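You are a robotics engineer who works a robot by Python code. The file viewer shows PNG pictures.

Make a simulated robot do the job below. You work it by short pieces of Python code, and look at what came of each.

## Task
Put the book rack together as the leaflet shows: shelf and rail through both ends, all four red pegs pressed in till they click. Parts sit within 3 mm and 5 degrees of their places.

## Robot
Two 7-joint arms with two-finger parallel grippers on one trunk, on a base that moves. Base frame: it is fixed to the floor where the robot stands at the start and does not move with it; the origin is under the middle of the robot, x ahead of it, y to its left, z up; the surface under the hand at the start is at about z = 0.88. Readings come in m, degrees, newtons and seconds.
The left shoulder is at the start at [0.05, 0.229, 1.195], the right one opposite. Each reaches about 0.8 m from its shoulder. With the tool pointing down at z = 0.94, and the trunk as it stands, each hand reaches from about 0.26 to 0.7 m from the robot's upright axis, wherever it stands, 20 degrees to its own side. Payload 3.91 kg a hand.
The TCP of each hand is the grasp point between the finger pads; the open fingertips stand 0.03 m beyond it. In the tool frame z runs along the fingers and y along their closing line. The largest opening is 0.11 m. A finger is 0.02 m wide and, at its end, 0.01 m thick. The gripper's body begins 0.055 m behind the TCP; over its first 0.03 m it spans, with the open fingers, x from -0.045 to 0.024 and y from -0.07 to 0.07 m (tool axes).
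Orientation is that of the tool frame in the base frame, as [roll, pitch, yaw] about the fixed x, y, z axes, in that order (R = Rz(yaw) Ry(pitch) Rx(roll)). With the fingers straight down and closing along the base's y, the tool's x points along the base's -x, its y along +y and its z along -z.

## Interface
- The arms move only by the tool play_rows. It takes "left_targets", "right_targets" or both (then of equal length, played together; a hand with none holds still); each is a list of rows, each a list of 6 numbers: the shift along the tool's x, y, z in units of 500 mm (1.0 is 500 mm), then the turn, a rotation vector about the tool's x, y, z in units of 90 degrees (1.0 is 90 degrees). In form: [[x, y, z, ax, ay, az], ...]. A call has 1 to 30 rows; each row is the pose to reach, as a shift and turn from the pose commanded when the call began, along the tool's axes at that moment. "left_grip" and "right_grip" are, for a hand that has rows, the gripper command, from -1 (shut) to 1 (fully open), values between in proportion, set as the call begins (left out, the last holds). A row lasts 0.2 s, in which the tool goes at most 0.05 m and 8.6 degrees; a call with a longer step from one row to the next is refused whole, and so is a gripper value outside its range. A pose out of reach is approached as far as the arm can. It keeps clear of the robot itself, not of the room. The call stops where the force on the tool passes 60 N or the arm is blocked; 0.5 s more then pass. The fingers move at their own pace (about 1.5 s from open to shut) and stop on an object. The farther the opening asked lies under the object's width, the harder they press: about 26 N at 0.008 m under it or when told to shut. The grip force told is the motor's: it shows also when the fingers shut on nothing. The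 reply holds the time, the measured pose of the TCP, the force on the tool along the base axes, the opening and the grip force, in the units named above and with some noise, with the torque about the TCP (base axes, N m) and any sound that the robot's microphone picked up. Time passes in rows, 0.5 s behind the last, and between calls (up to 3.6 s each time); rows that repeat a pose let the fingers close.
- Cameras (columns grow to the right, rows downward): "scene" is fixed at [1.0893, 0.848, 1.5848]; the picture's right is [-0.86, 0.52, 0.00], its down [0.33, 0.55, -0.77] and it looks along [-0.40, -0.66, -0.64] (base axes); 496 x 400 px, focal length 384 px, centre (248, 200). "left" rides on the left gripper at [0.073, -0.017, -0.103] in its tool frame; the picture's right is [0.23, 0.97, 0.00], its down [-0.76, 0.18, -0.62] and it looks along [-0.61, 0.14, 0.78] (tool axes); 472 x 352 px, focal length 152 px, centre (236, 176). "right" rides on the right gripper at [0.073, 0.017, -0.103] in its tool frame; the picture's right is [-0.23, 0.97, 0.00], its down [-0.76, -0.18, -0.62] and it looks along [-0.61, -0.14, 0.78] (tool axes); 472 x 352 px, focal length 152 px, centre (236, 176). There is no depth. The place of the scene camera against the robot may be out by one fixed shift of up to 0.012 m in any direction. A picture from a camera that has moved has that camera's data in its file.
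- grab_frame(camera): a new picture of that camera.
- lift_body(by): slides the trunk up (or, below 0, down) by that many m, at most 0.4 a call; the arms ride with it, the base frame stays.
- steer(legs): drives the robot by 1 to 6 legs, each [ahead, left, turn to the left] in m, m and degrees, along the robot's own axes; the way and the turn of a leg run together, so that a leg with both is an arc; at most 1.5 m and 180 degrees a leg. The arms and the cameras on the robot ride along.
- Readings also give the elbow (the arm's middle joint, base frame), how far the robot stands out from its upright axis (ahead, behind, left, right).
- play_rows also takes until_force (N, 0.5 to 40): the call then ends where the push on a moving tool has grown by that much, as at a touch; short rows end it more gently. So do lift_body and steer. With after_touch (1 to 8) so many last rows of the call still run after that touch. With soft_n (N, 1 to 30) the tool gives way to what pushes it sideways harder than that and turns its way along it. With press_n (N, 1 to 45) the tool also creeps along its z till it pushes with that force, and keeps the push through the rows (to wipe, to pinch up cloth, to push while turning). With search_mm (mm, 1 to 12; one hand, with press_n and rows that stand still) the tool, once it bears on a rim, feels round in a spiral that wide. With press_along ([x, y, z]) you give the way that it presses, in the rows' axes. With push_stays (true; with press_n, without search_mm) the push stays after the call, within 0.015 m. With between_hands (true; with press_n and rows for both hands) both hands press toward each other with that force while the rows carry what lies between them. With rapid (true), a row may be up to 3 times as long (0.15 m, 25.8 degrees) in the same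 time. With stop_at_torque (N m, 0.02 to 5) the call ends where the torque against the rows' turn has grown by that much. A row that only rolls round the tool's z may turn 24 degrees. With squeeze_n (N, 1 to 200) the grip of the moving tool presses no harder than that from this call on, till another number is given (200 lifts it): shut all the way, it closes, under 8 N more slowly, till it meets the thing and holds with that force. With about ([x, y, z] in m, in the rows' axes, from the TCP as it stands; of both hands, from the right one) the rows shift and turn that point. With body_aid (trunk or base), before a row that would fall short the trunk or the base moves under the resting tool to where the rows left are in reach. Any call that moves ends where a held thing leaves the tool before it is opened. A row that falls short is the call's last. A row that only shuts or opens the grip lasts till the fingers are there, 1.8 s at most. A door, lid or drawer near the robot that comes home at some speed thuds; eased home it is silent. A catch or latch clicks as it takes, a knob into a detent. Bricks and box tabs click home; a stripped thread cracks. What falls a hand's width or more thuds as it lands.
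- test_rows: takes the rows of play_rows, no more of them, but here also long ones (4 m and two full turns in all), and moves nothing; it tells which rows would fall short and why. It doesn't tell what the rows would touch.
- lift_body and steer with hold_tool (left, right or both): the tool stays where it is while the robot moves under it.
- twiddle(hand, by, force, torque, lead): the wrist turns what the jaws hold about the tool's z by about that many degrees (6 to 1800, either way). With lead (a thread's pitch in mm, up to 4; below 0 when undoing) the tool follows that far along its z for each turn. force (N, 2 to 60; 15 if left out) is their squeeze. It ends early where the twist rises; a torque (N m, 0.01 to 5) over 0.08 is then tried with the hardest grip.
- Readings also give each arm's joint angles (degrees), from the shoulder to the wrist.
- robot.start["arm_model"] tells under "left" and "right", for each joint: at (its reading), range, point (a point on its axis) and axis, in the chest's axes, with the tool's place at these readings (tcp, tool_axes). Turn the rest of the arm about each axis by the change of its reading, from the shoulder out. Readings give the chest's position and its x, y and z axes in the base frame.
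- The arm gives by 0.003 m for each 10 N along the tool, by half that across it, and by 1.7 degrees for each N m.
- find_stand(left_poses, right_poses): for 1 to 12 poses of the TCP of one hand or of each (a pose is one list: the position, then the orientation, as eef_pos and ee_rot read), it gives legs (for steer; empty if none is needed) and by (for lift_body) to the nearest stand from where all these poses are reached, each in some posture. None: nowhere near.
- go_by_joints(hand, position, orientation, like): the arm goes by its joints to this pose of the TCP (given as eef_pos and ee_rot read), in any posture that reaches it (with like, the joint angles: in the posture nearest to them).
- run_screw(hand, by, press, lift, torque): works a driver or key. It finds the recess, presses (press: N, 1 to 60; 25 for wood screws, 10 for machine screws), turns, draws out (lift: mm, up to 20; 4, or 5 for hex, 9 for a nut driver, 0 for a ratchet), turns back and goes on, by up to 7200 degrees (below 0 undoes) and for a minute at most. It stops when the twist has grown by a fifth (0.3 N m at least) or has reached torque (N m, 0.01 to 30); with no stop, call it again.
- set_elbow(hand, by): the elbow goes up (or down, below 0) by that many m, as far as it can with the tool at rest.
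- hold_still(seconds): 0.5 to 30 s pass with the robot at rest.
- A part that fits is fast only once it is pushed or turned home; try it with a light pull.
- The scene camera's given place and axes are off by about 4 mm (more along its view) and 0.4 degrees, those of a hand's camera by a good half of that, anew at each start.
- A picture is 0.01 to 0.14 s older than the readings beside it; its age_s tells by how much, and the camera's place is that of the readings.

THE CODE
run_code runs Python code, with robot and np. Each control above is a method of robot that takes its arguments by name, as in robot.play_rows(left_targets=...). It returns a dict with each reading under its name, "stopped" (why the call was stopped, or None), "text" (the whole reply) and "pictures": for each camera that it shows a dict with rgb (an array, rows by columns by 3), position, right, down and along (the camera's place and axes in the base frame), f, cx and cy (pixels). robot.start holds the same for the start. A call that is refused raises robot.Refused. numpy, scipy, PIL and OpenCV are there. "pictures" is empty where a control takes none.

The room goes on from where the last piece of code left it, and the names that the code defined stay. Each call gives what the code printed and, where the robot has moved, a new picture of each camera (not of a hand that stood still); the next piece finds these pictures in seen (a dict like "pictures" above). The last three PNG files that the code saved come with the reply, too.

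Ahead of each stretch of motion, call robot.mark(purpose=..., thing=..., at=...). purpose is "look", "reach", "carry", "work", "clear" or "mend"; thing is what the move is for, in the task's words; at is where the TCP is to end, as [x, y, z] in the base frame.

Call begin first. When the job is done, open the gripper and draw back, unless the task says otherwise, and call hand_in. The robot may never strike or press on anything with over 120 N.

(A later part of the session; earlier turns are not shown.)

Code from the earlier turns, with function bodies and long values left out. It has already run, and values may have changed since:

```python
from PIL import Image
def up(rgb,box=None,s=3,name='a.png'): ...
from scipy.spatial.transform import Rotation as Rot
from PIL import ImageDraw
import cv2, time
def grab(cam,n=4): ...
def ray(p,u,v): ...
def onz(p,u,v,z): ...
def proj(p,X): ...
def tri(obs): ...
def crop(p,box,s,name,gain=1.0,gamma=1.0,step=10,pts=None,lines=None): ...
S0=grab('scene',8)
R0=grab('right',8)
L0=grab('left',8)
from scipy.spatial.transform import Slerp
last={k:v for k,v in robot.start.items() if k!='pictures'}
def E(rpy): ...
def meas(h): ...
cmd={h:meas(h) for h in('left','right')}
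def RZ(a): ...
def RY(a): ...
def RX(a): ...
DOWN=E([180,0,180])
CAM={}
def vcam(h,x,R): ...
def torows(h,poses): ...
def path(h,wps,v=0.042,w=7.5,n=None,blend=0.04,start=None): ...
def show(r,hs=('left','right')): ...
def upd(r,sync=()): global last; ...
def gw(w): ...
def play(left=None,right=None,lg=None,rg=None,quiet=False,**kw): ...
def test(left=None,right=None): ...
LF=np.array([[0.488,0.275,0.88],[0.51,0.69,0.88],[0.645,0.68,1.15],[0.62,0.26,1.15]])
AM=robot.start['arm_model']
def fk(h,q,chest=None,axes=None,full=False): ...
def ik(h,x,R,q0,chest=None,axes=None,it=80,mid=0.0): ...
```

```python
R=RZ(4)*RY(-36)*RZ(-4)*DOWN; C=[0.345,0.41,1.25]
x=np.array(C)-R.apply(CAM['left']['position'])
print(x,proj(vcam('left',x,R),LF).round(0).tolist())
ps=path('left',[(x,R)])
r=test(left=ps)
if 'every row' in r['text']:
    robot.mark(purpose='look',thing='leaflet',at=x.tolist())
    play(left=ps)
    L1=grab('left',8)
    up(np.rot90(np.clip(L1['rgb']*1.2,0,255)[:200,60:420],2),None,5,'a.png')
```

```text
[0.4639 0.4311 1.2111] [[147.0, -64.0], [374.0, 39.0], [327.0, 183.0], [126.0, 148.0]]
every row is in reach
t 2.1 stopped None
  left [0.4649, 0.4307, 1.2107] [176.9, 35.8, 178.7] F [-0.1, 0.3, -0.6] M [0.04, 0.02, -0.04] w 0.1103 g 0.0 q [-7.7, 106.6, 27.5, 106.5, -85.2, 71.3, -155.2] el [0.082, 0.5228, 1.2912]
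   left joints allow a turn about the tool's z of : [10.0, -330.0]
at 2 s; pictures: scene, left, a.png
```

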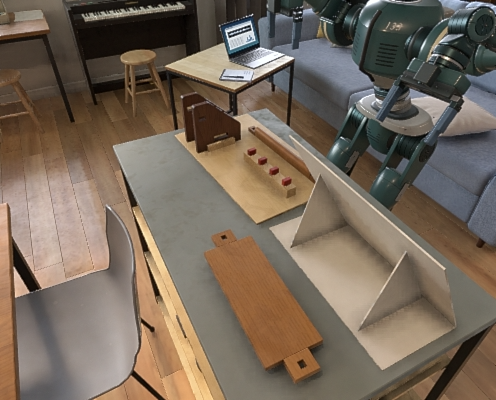

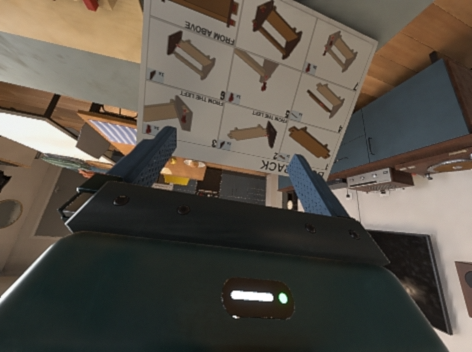

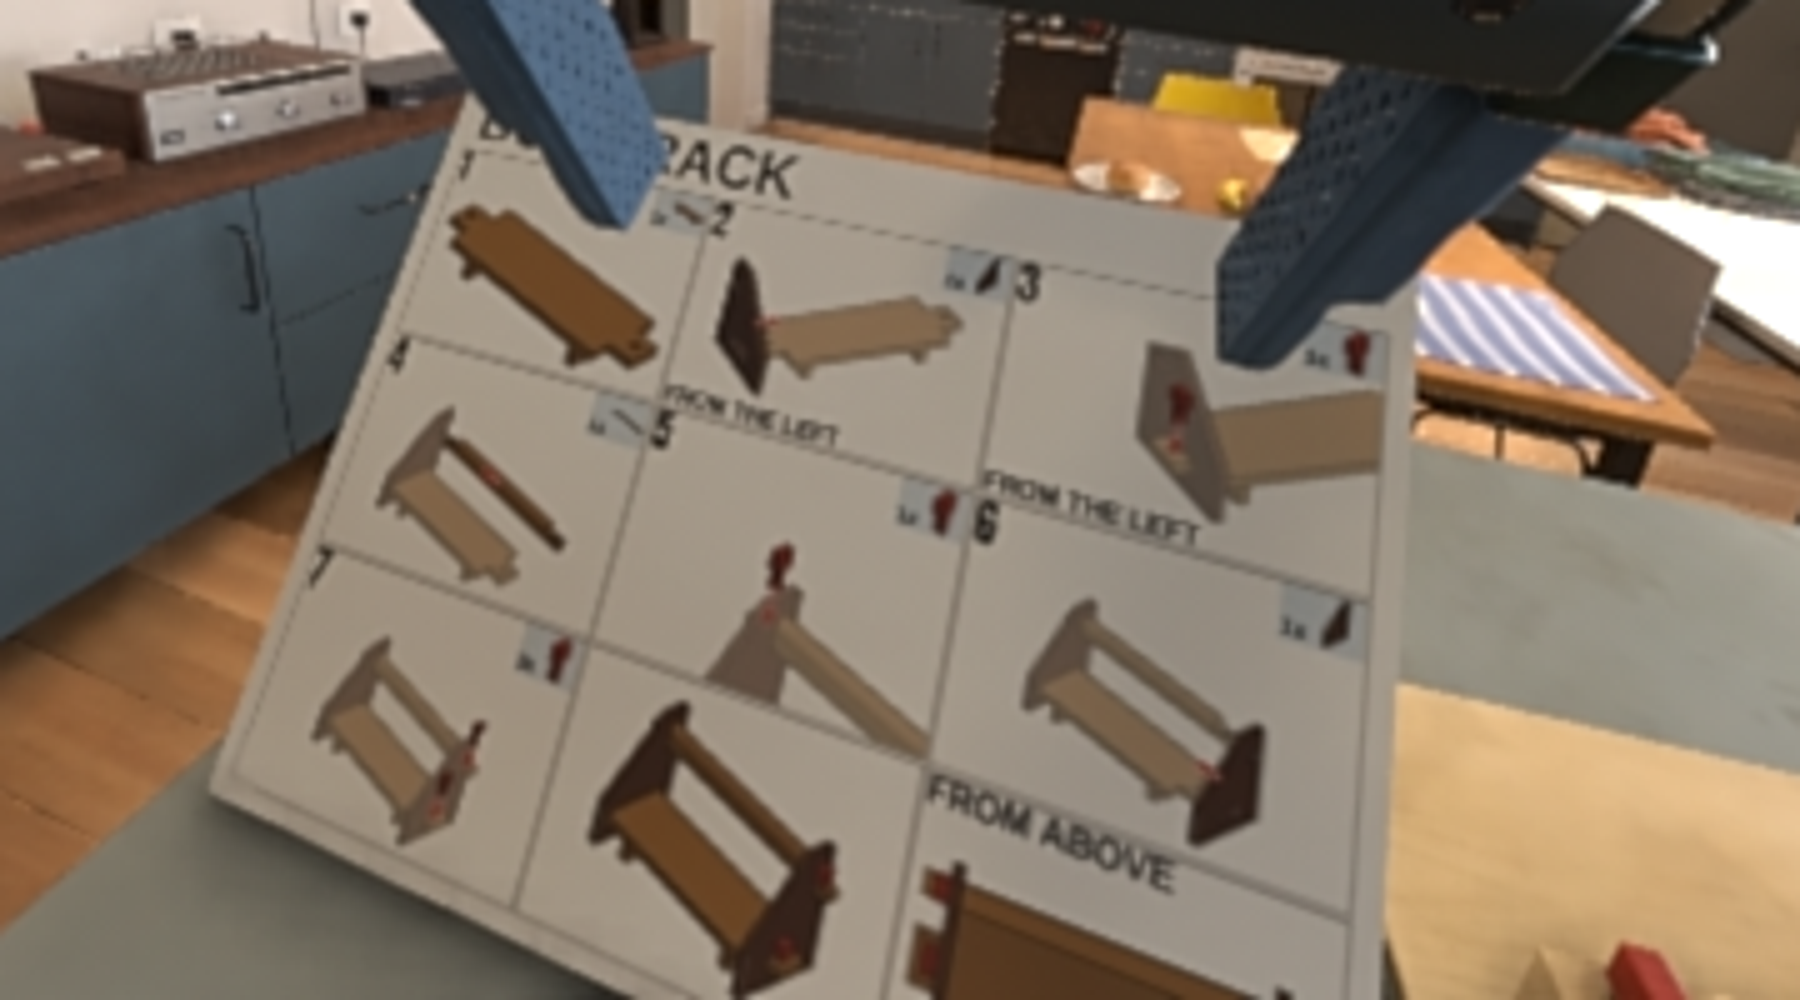

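```python
L1b=grab('left',16); L1['rgb']=(L1['rgb']+2*L1b['rgb'])/3
def ortho(p,O,ex,ey,W,H,res,name=None,gain=1.0,gamma=1.0,grid=None,lab=None):
    xs=(np.arange(int(W/res))+.5)*res; ys=(np.arange(int(H/res))+.5)*res
    X=np.array(O)+xs[None,:,None]*np.array(ex)+ys[:,None,None]*np.array(ey)
    q=proj(p,X).astype(np.float32)-0.5
    a=cv2.remap(np.asarray(p['rgb'],np.float32),q[...,0],q[...,1],cv2.INTER_CUBIC)
    a=np.clip(255*(np.clip(a,0,None)*gain/255)**gamma,0,255).astype(np.uint8)
    im=Image.fromarray(a)
    if grid:
        d=ImageDraw.Draw(im)
        for s in np.arange(0,W,grid):
            d.text((s/res+2,2),'%.3f'%(s if lab is None else lab[0]+lab[1]*s),fill=(255,255,0))
            for t in np.arange(0,H,grid):
                d.line([(s/res-3,t/res),(s/res+3,t/res)],fill=(0,255,255));d.line([(s/res,t/res-3),(s/res,t/res+3)],fill=(0,255,255))
        for t in np.arange(grid,H,grid): d.text((2,t/res+2),'%.3f'%(t if lab is None else lab[2]+lab[3]*t),fill=(255,255,0))
    if name: im.save(name)
    return im
ex=LF[0]-LF[1];ex/=np.linalg.norm(ex);ey=LF[1]-LF[2];ey/=np.linalg.norm(ey)
ortho(L1,LF[2]-0.01*ex,ex,ey,0.45,0.16,0.00025,'a.png',gain=1.7)
ortho(L1,LF[2]-0.01*ex+0.11*ey,ex,ey,0.45,0.2,0.00025,'b.png',gain=1.7)
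ortho(R0,LF[2]+0.22*ex+0.11*ey,ex,ey,0.22,0.2,0.00025,'c.png',gain=1.3)
```

```text
at 2 s; pictures: a.png, b.png, c.png
```

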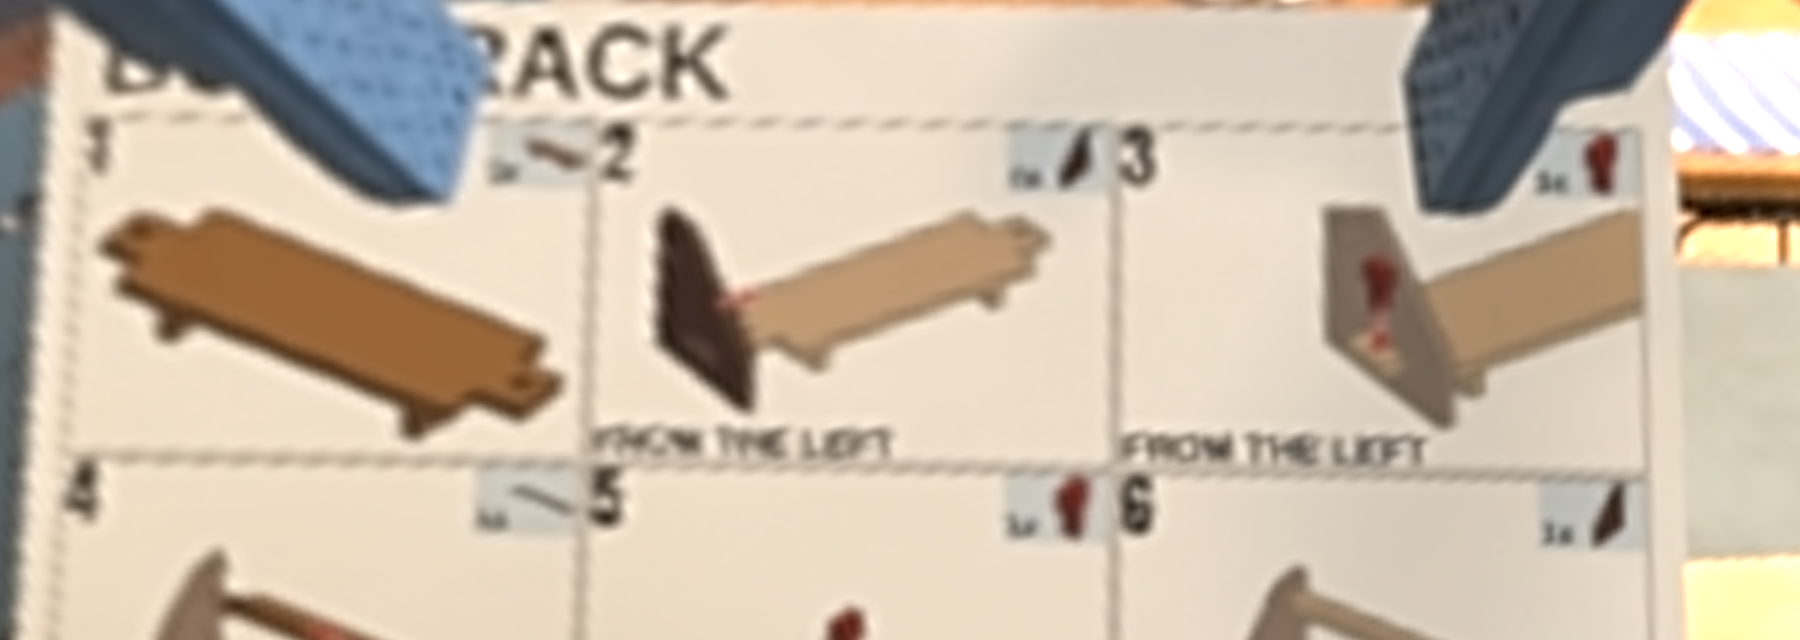

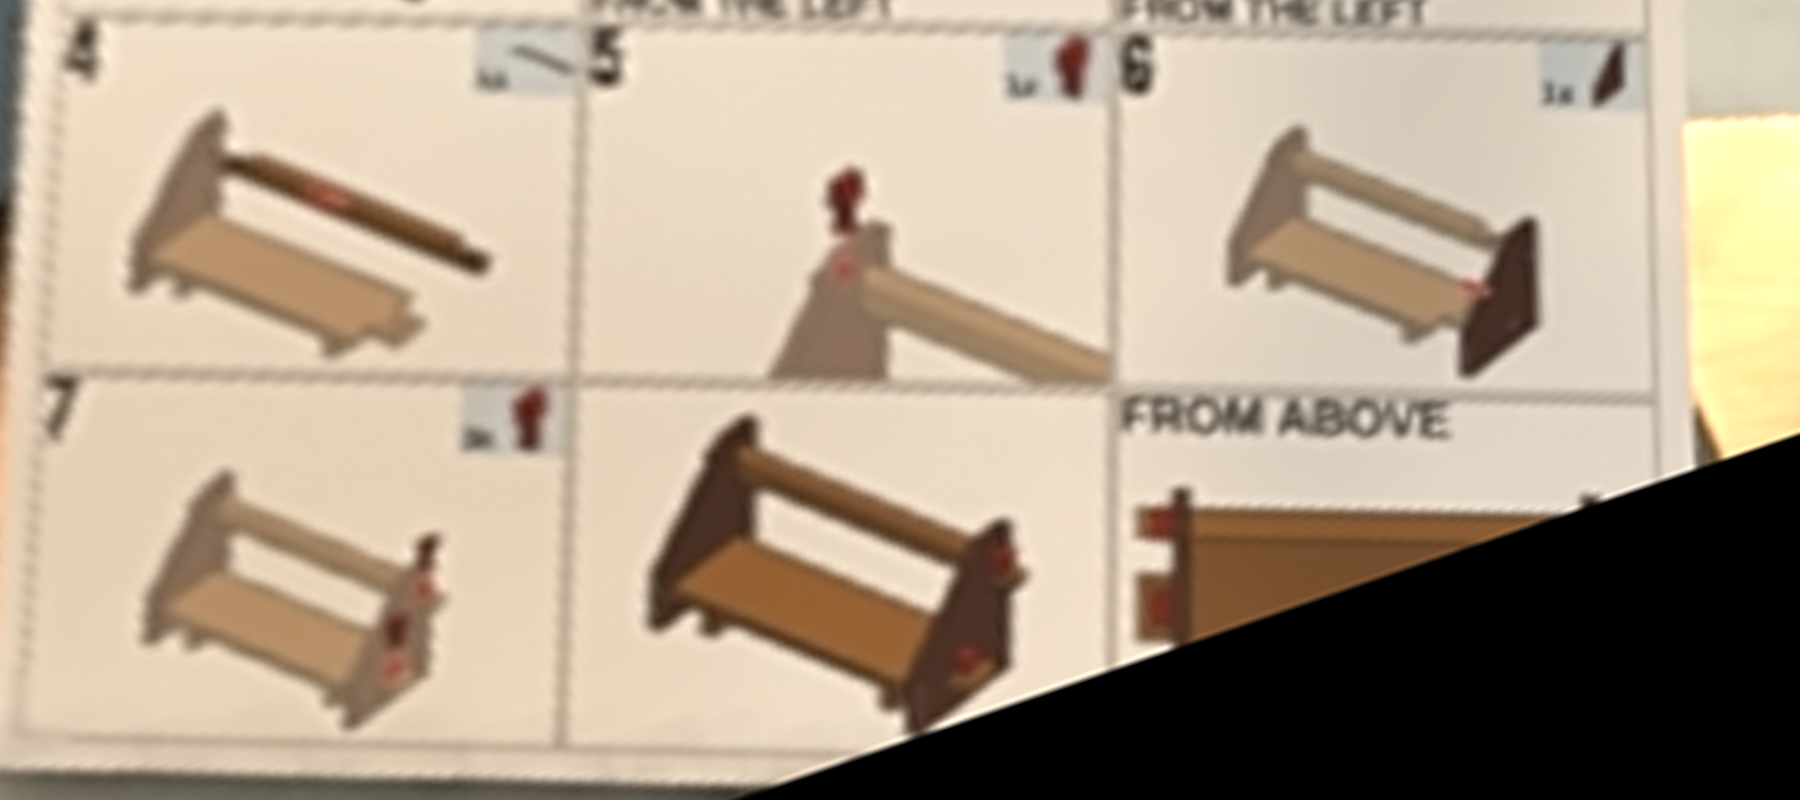

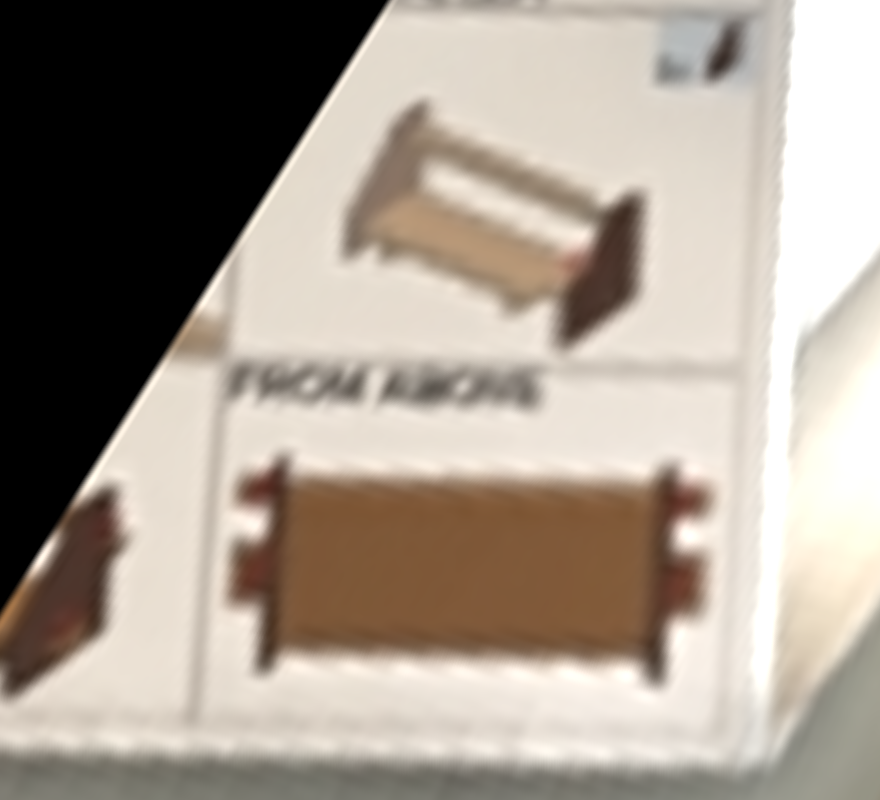

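```python
def sp(x,y): return (190+x/8,220+y/8)
shelf_px=dict(RF=sp(110,260),RN=sp(490,124),LN=sp(1066,957),LF=sp(605,1185),tRF=sp(168,127),tRN=sp(323,72),tLN=sp(1046,1185),tLF=sp(840,1288),rRF=sp(215,217),rRN=sp(378,162),rLN=sp(940,1020),rLF=sp(745,1116),hR=sp(272,137),hL=sp(896,1153))
print(tri([(S0,*shelf_px['RN']),(R0,364,172.5)]))
for z in(0.905,0.915):
    Q={k:onz(S0,*v,z) for k,v in shelf_px.items()}
    print(z,Q)
    D=lambda a,b:round(float(np.linalg.norm(Q[a]-Q[b])),4)
    print(D('RF','RN'),D('LF','LN'),D('RF','LF'),D('RN','LN'),D('tRF','tRN'),D('tLF','tLN'),D('tRF','tLF'),D('hR','hL'),np.degrees(np.arctan2(*(Q['hL']-Q['hR'])[:2])))
for nm,o in dict(e2_topfar=[(S0,182,96.5),(L0,35,201)],e2_topnear=[(S0,196,92.5),(L0,21,189)],e1_topnear=[(S0,207.5,101.7),(L0,57,193)],e1_shoulder=[(S0,240,122.5),(L0,69,139),(R0,225.5,146)],e1_botnear=[(S0,240.7,139.5),(L0,89,131),(R0,228.5,137.5)]).items(): print(nm,tri(o))
print(onz(S0,198.5,153,0.886),onz(S0,240.7,139.5,0.886),onz(S0,187.5,142,0.886))
for args in [dict(left_poses=[[0.83,0.62,0.93,180,0,180]]),dict(left_poses=[[0.83,0.62,0.93,180,0,180]],right_poses=[[0.8,0.29,0.93,180,0,180]]),dict(left_poses=[[0.8,0.2,0.93,180,0,180]],right_poses=[[0.8,-0.2,0.93,180,0,180]])]:
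    print(robot.find_stand(**args)['text'])
crop(S0,(300,60,496,260),7,'a.png',gamma=0.7)
crop(L0,(60,0,400,130),5,'b.png',gamma=0.7)
```

```text
(array([0.7406, 0.2858, 0.9226]), [array([-0.33, -0.08]), array([ 0.18, -0.2 ])])
0.905 {'RF': array([0.8573, 0.2615, 0.905 ]), 'RN': array([0.7308, 0.2715, 0.905 ]), 'LN': array([0.7599, 0.5841, 0.905 ]), 'LF': array([0.8858, 0.5737, 0.905 ]), 'tRF': array([0.8173, 0.2207, 0.905 ]), 'tRN': array([0.764 , 0.2242, 0.905 ]), 'tLN': array([0.8002, 0.6255, 0.905 ]), 'tLF': array([0.8542, 0.6201, 0.905 ]), 'rRF': array([0.8225, 0.2622, 0.905 ]), 'rRN': array([0.7689, 0.2677, 0.905 ]), 'rLN': array([0.796 , 0.5813, 0.905 ]), 'rLF': array([0.8492, 0.5767, 0.905 ]), 'hR': array([0.7916, 0.2413, 0.905 ]), 'hL': array([0.8248, 0.6019, 0.905 ])}
0.1269 0.1263 0.3135 0.314 0.0534 0.0542 0.4011 0.3621 5.247348537941945
0.915 {'RF': array([0.8607, 0.2701, 0.915 ]), 'RN': array([0.7361, 0.28  , 0.915 ]), 'LN': array([0.7648, 0.588 , 0.915 ]), 'LF': array([0.8888, 0.5777, 0.915 ]), 'tRF': array([0.8213, 0.2299, 0.915 ]), 'tRN': array([0.7688, 0.2334, 0.915 ]), 'tLN': array([0.8045, 0.6288, 0.915 ]), 'tLF': array([0.8576, 0.6234, 0.915 ]), 'rRF': array([0.8264, 0.2708, 0.915 ]), 'rRN': array([0.7736, 0.2762, 0.915 ]), 'rLN': array([0.8003, 0.5852, 0.915 ]), 'rLF': array([0.8527, 0.5807, 0.915 ]), 'hR': array([0.796 , 0.2502, 0.915 ]), 'hL': array([0.8286, 0.6055, 0.915 ])}
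0.125 0.1245 0.3089 0.3093 0.0526 0.0534 0.3952 0.3568 5.24734853794193
e2_topfar (array([ 0.6793, -0.2234,  1.0574]), [array([1.  , 2.81]), array([-4.59,  2.13])])
e2_topnear (array([ 0.6299, -0.2265,  1.0594]), [array([0.8 , 2.37]), array([-4.44,  1.79])])
e1_topnear (array([ 0.628 , -0.1467,  1.0587]), [array([1.1 , 2.79]), array([-4.45,  2.1 ])])
e1_shoulder (array([ 0.5161, -0.1436,  0.9622]), [array([1.02, 1.44]), array([-2.03,  1.14]), array([-0.44,  0.06])])
e1_botnear (array([ 0.5183, -0.1378,  0.9013]), [array([0.8 , 1.23]), array([-1.71,  1.31]), array([-0.32, -0.56])])
[ 0.6685 -0.1665  0.886 ] [ 0.5038 -0.1686  0.886 ] [ 0.6708 -0.25    0.886 ]
legs: [[0.3, 1.05, 0.0], [0.0, 0.0, -90.0]]
by: 0.0
legs: None
by: None
legs: None
by: None
at 2 s; pictures: scene, a.png, b.png
```

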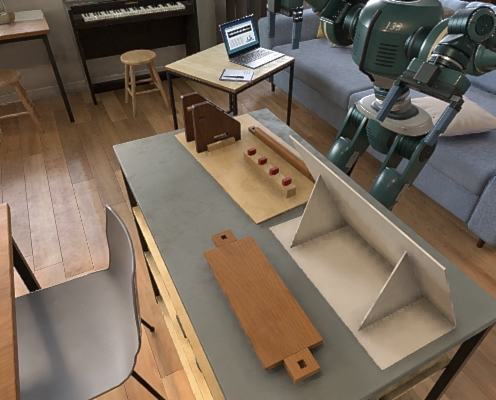

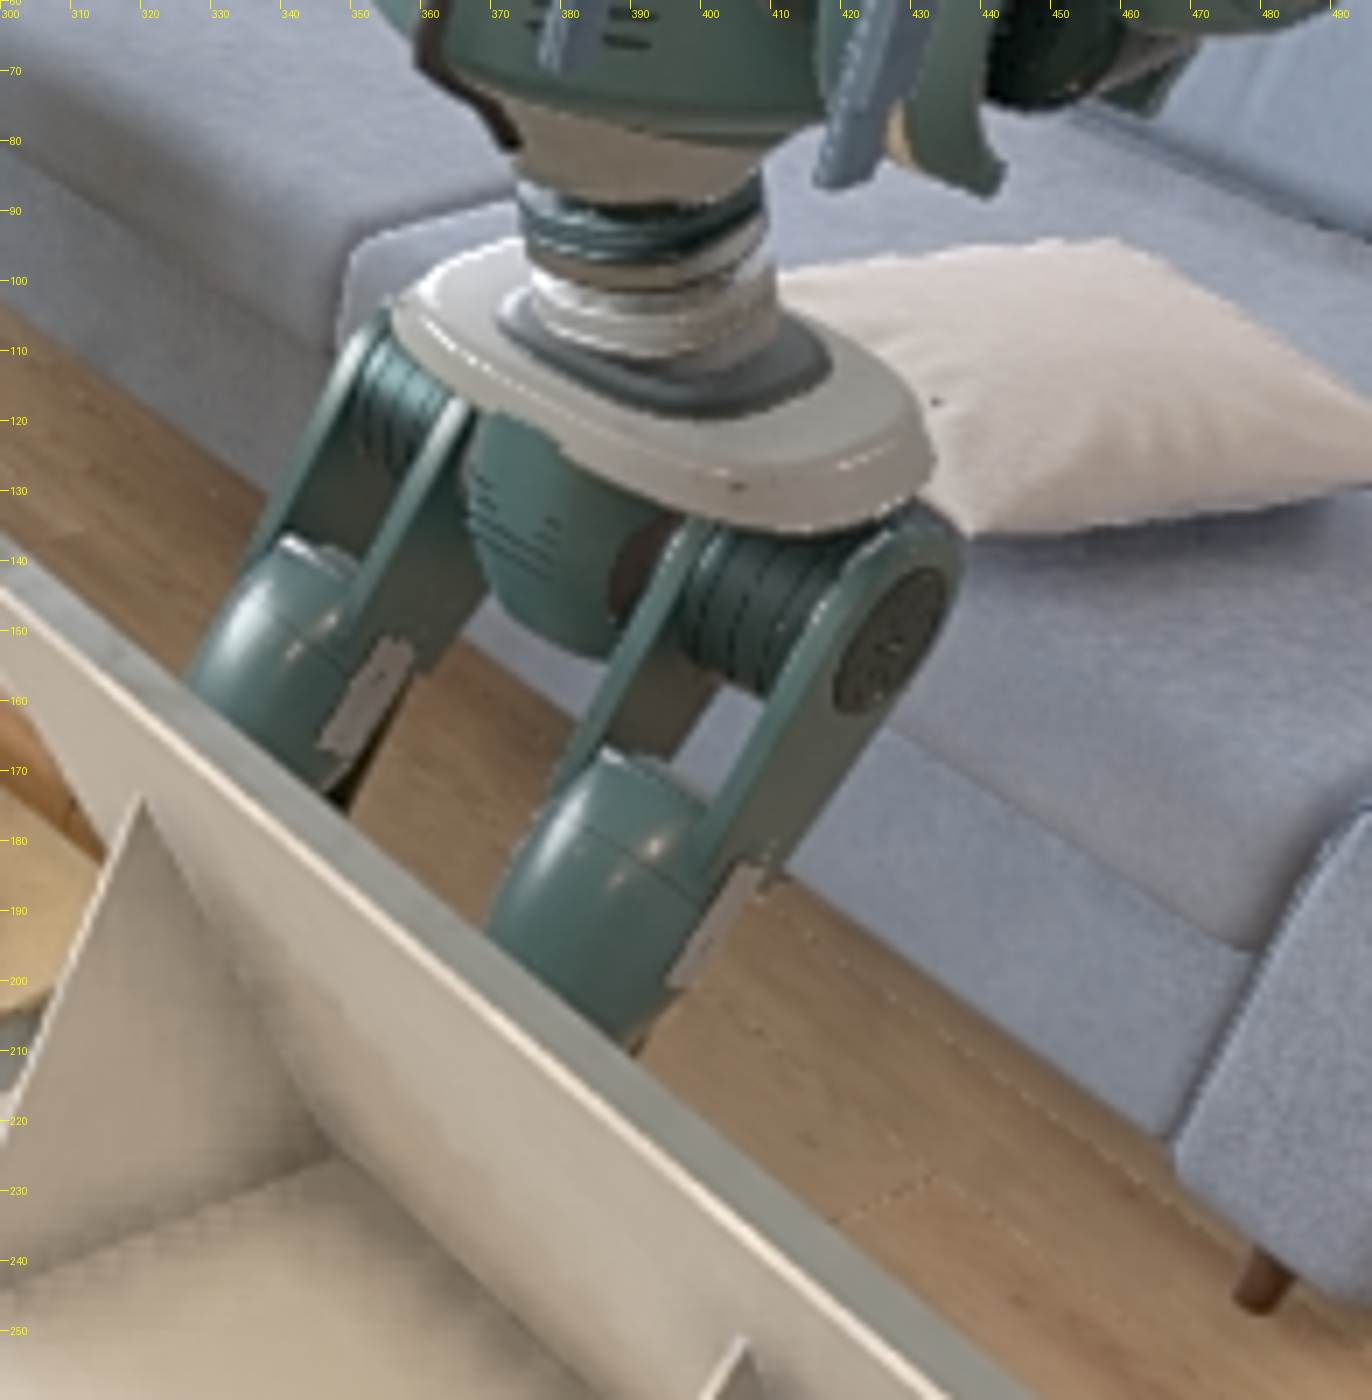

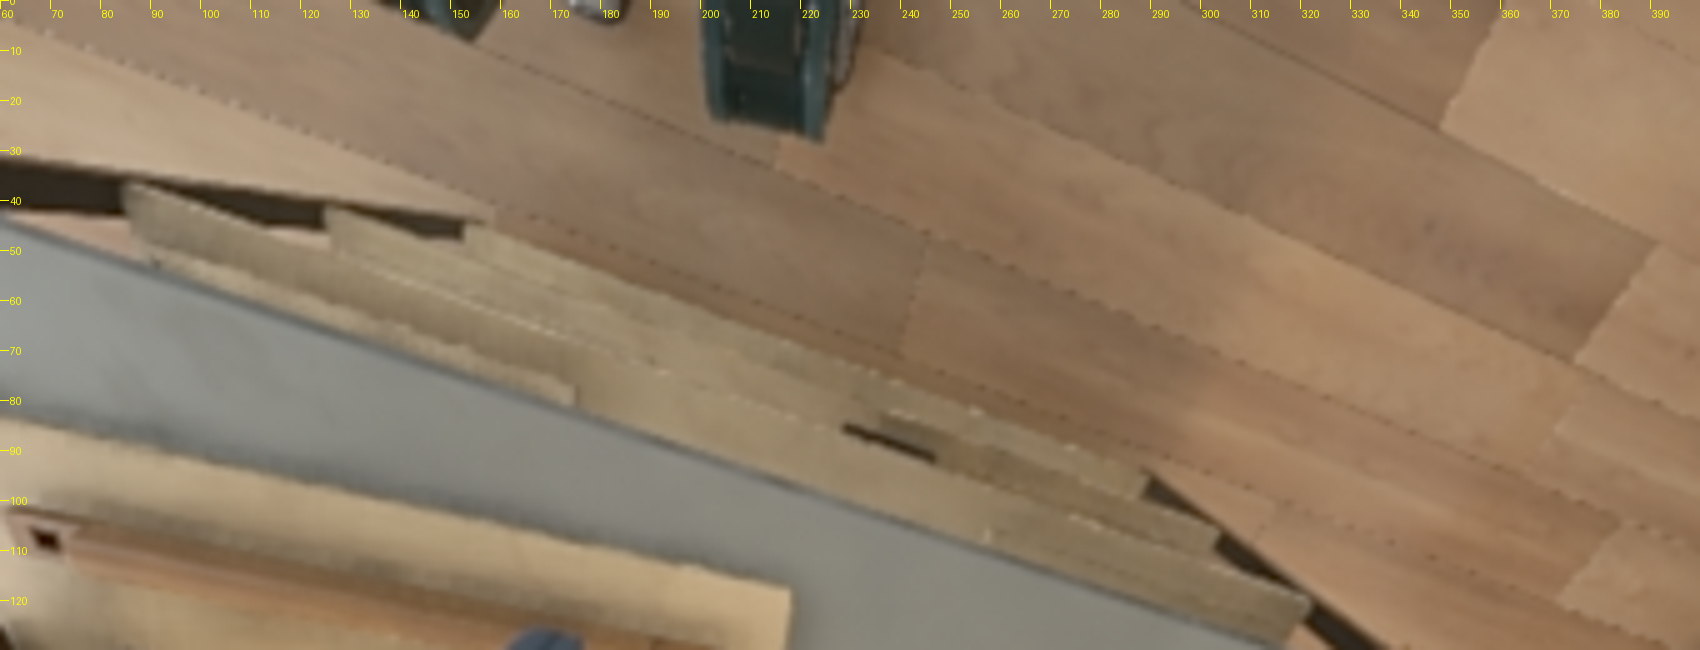

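```python
def top(p,x0,x1,y0,y1,z,res,name=None,grid=None,**k):
    # picture: up = +x, right = -y
    return ortho(p,[x1,y1,z],[0,-1,0],[-1,0,0],y1-y0,x1-x0,res,name,grid=grid,lab=(y1,-1,x1,-1),**k)
def hcat(ims,name):
    W=sum(i.width for i in ims);H=max(i.height for i in ims);o=Image.new('RGB',(W,H));x=0
    for i in ims:o.paste(i,(x,0));x+=i.width
    o.save(name)
def vcat(ims,name):
    W=max(i.width for i in ims);H=sum(i.height for i in ims);o=Image.new('RGB',(W,H));x=0
    for i in ims:o.paste(i,(0,x));x+=i.height
    o.save(name)
hcat([top(L0,-0.4,2.2,-0.2,2.4,0,0.003,grid=0.2,gamma=0.7),top(L1,-0.4,2.2,-0.2,2.4,0,0.003,grid=0.2,gamma=0.7)],'a.png')
vcat([top(p,0.25,0.6,-0.1,0.8,0.88,0.0007,grid=0.05,gamma=0.8) for p in (L0,L1,R0)],'b.png')
print('chair back',onz(S0,108,207,0.8),onz(S0,140,340,0.8),'dining',onz(S0,8,205,0.75),onz(S0,15,399,0.75))
S1=grab('scene',4)
crop(S1,(360,0,496,150),8,'c.png',gamma=0.7)
```

```text
chair back [ 0.9934 -0.1569  0.8   ] [1.0583 0.3329 0.8   ] dining [ 1.2711 -0.4048  0.75  ] [1.3251 0.2945 0.75  ]
at 2 s; pictures: a.png, b.png, c.png
```

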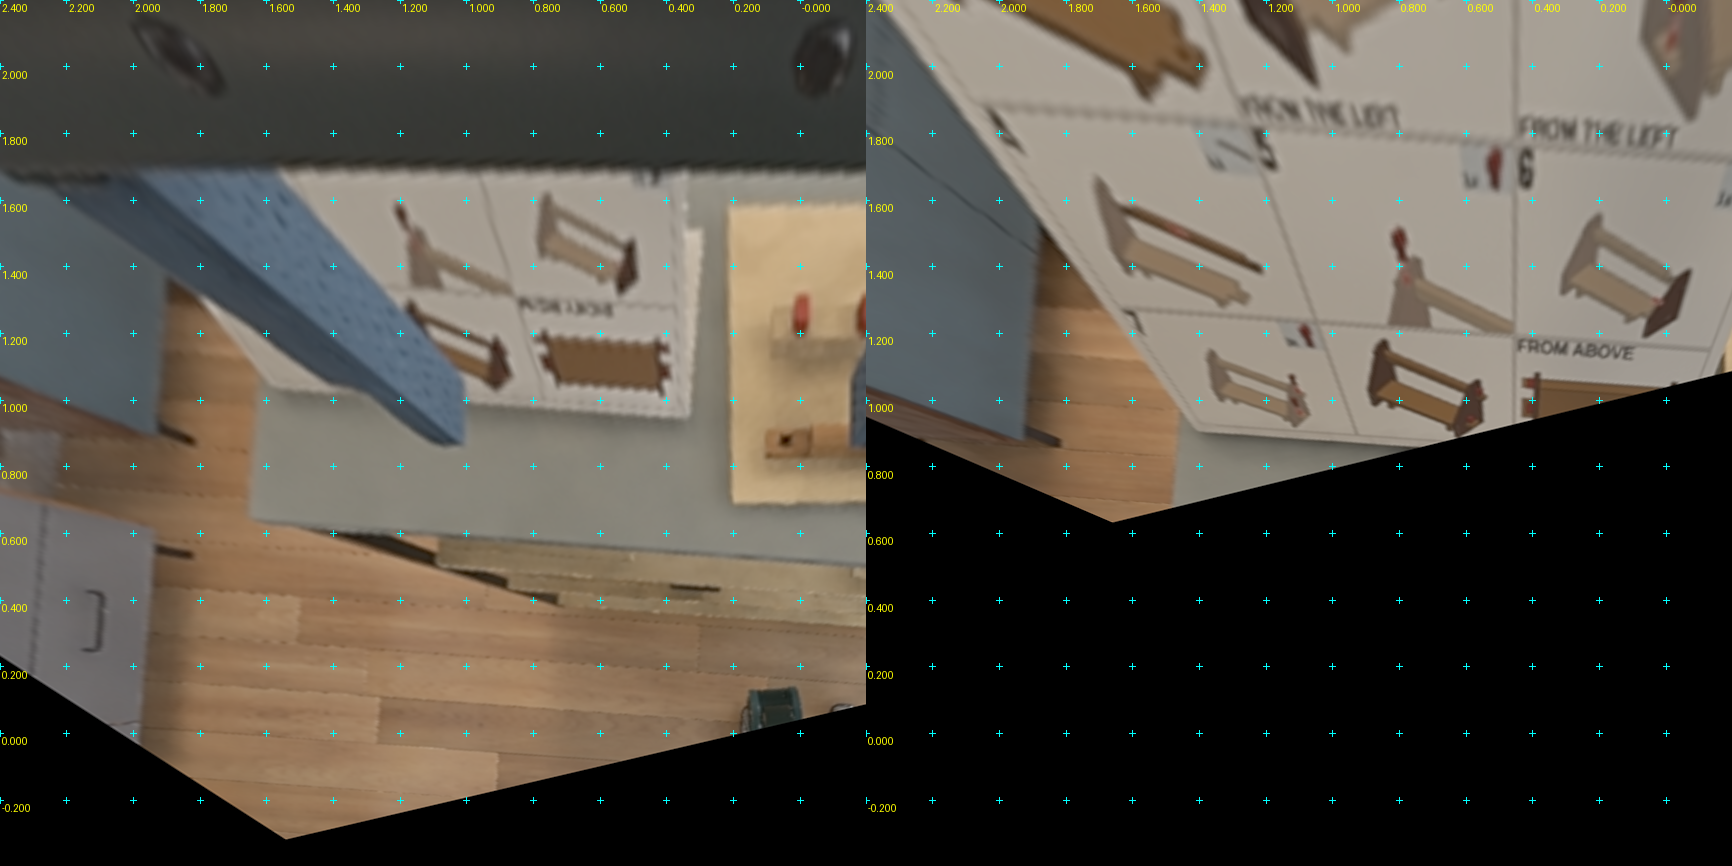

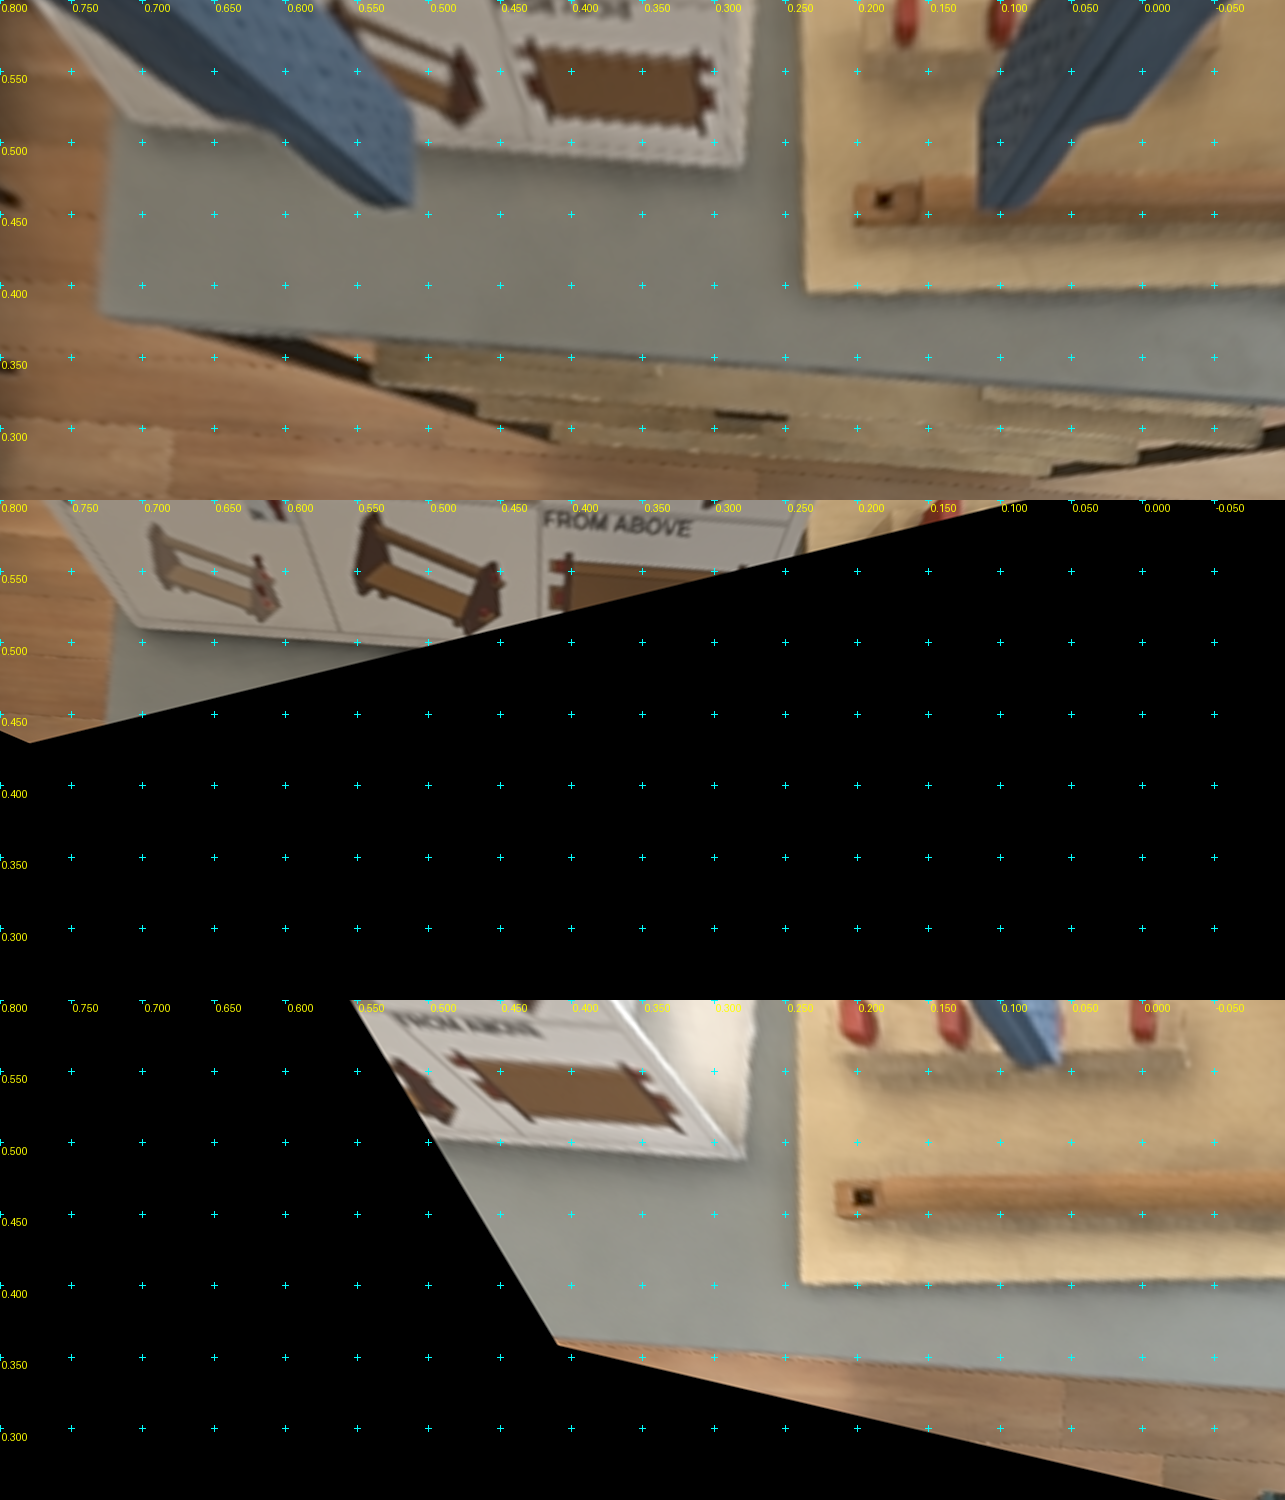

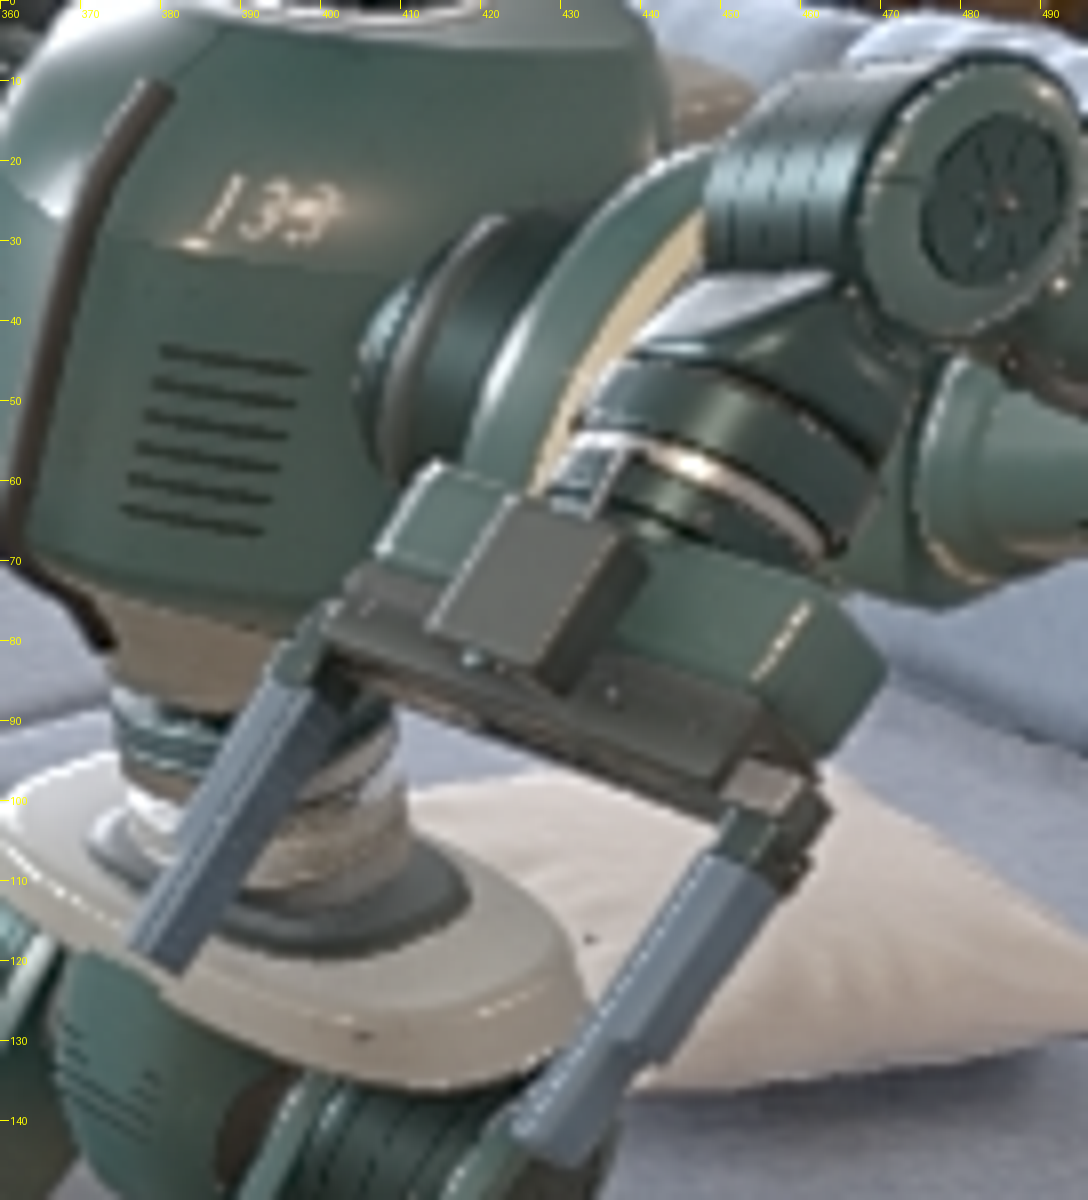

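```python
from scipy.ndimage import map_coordinates, gaussian_filter1d
from scipy.optimize import least_squares
def samp(p,q):
    q=np.asarray(q); a=np.asarray(p['rgb'],float)
    return np.stack([map_coordinates(a[...,c],[q[...,1]-.5,q[...,0]-.5],order=1,mode='nearest') for c in range(3)],-1)
def edgepts(p,a,b,n=20,w=3,avg=1.5):
    a=np.array(a,float);b=np.array(b,float);t=(b-a)/np.linalg.norm(b-a);nn=np.array([-t[1],t[0]])
    s=np.arange(-w-1.5,w+1.5,0.1);out=[]
    for f in np.linspace(0,1,n):
        c=a+f*(b-a)
        pr=np.mean([samp(p,c+k*t+s[:,None]*nn) for k in np.linspace(-avg,avg,7)],0)
        g=np.linalg.norm(gaussian_filter1d(pr,6,axis=0,order=1),axis=1); g[np.abs(s)>w]=0
        i=np.argmax(g); out.append(np.r_[c+s[i]*nn,s[i],g[i]*10])
    return np.array(out)
for nm,p,a,b in [('L0 table',L0,(5,26),(355,143.5)),('R0 table',R0,(150,69.5),(465,4)),('R0 tray',R0,(170,109.5),(365,54)),('S0 table far',S0,(115,150),(223,395)),('S0 near',S0,(268,110),(493,299))]:
    e=edgepts(p,a,b,21,4); print(nm,e[:,2].round(1))
```

```text
L0 table [-3.  -2.  -2.1 -2.1 -1.4  1.1 -1.6 -1.6 -1.6  1.1  0.9 -1.4 -1.4 -1.3 -1.4  0.7  0.6  0.6 -1.3 -1.5 -1.5]
R0 table [ 0.3  0.3 -1.2 -1.1  1.   0.8  0.6  0.3  0.7  0.6  0.5  0.2  0.6  0.5 -0.7  0.3  0.3 -2.   1.1  1.1  1.2]
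R0 tray [-0.1 -0.2 -0.3 -0.2 -0.2 -0.3 -0.1 -0.4 -0.2 -0.2 -0.2 -0.4 -0.3 -0.3 -0.1 -0.3 -0.2 -0.2 -0.4 -0.  -0.3]
S0 table far [ 0.9  0.9  1.1  1.3  1.1  1.2  1.   0.8  0.8  0.7  0.6  0.6  0.5  0.4  0.3  0.3  0.2  0.2 -0.  -0.  -0.1]
S0 near [-0.6 -0.7 -0.7 -0.7 -0.6 -0.6 -0.9 -1.1 -1.  -1.  -1.  -1.1 -0.9 -1.  -1.1 -1.2 -1.3 -1.4 -1.4 -1.3 -1.7]
at 2 s; pictures: none, as the robot has not moved
```

```python
def toolcam(h,p):
    c=dict(CAM[h]);c.update(f=p['f'],cx=p['cx'],cy=p['cy'],rgb=p['rgb']);return c
ims=[]
for h,p in(('left',L1),('right',R0)):
    for y in(-0.055,0.055):
        ims.append(ortho(toolcam(h,p),[-0.03,y,-0.06],[1,0,0],[0,0,1],0.06,0.11,0.00015,grid=0.01,lab=(-0.03,1,-0.06,1),gamma=0.7))
hcat(ims,'a.png')
x,R=meas('left')
def box_lines(lo,hi):
    c=np.array([[a,b,d] for a in(lo[0],hi[0]) for b in(lo[1],hi[1]) for d in(lo[2],hi[2])])
    return [c[[i,j]] for i in range(8) for j in range(i+1,8) if bin(i^j).count('1')==1]
Ls=box_lines([-.01,.055,-.05],[.01,.065,.03])+box_lines([-.01,-.065,-.05],[.01,-.055,.03])+box_lines([-.045,-.07,-.085],[.024,.07,-.055])
crop(S1,(360,0,496,150),8,'c.png',gamma=0.7,lines=[x+R.apply(l) for l in Ls])
```

```text
at 2 s; pictures: a.png, c.png
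```

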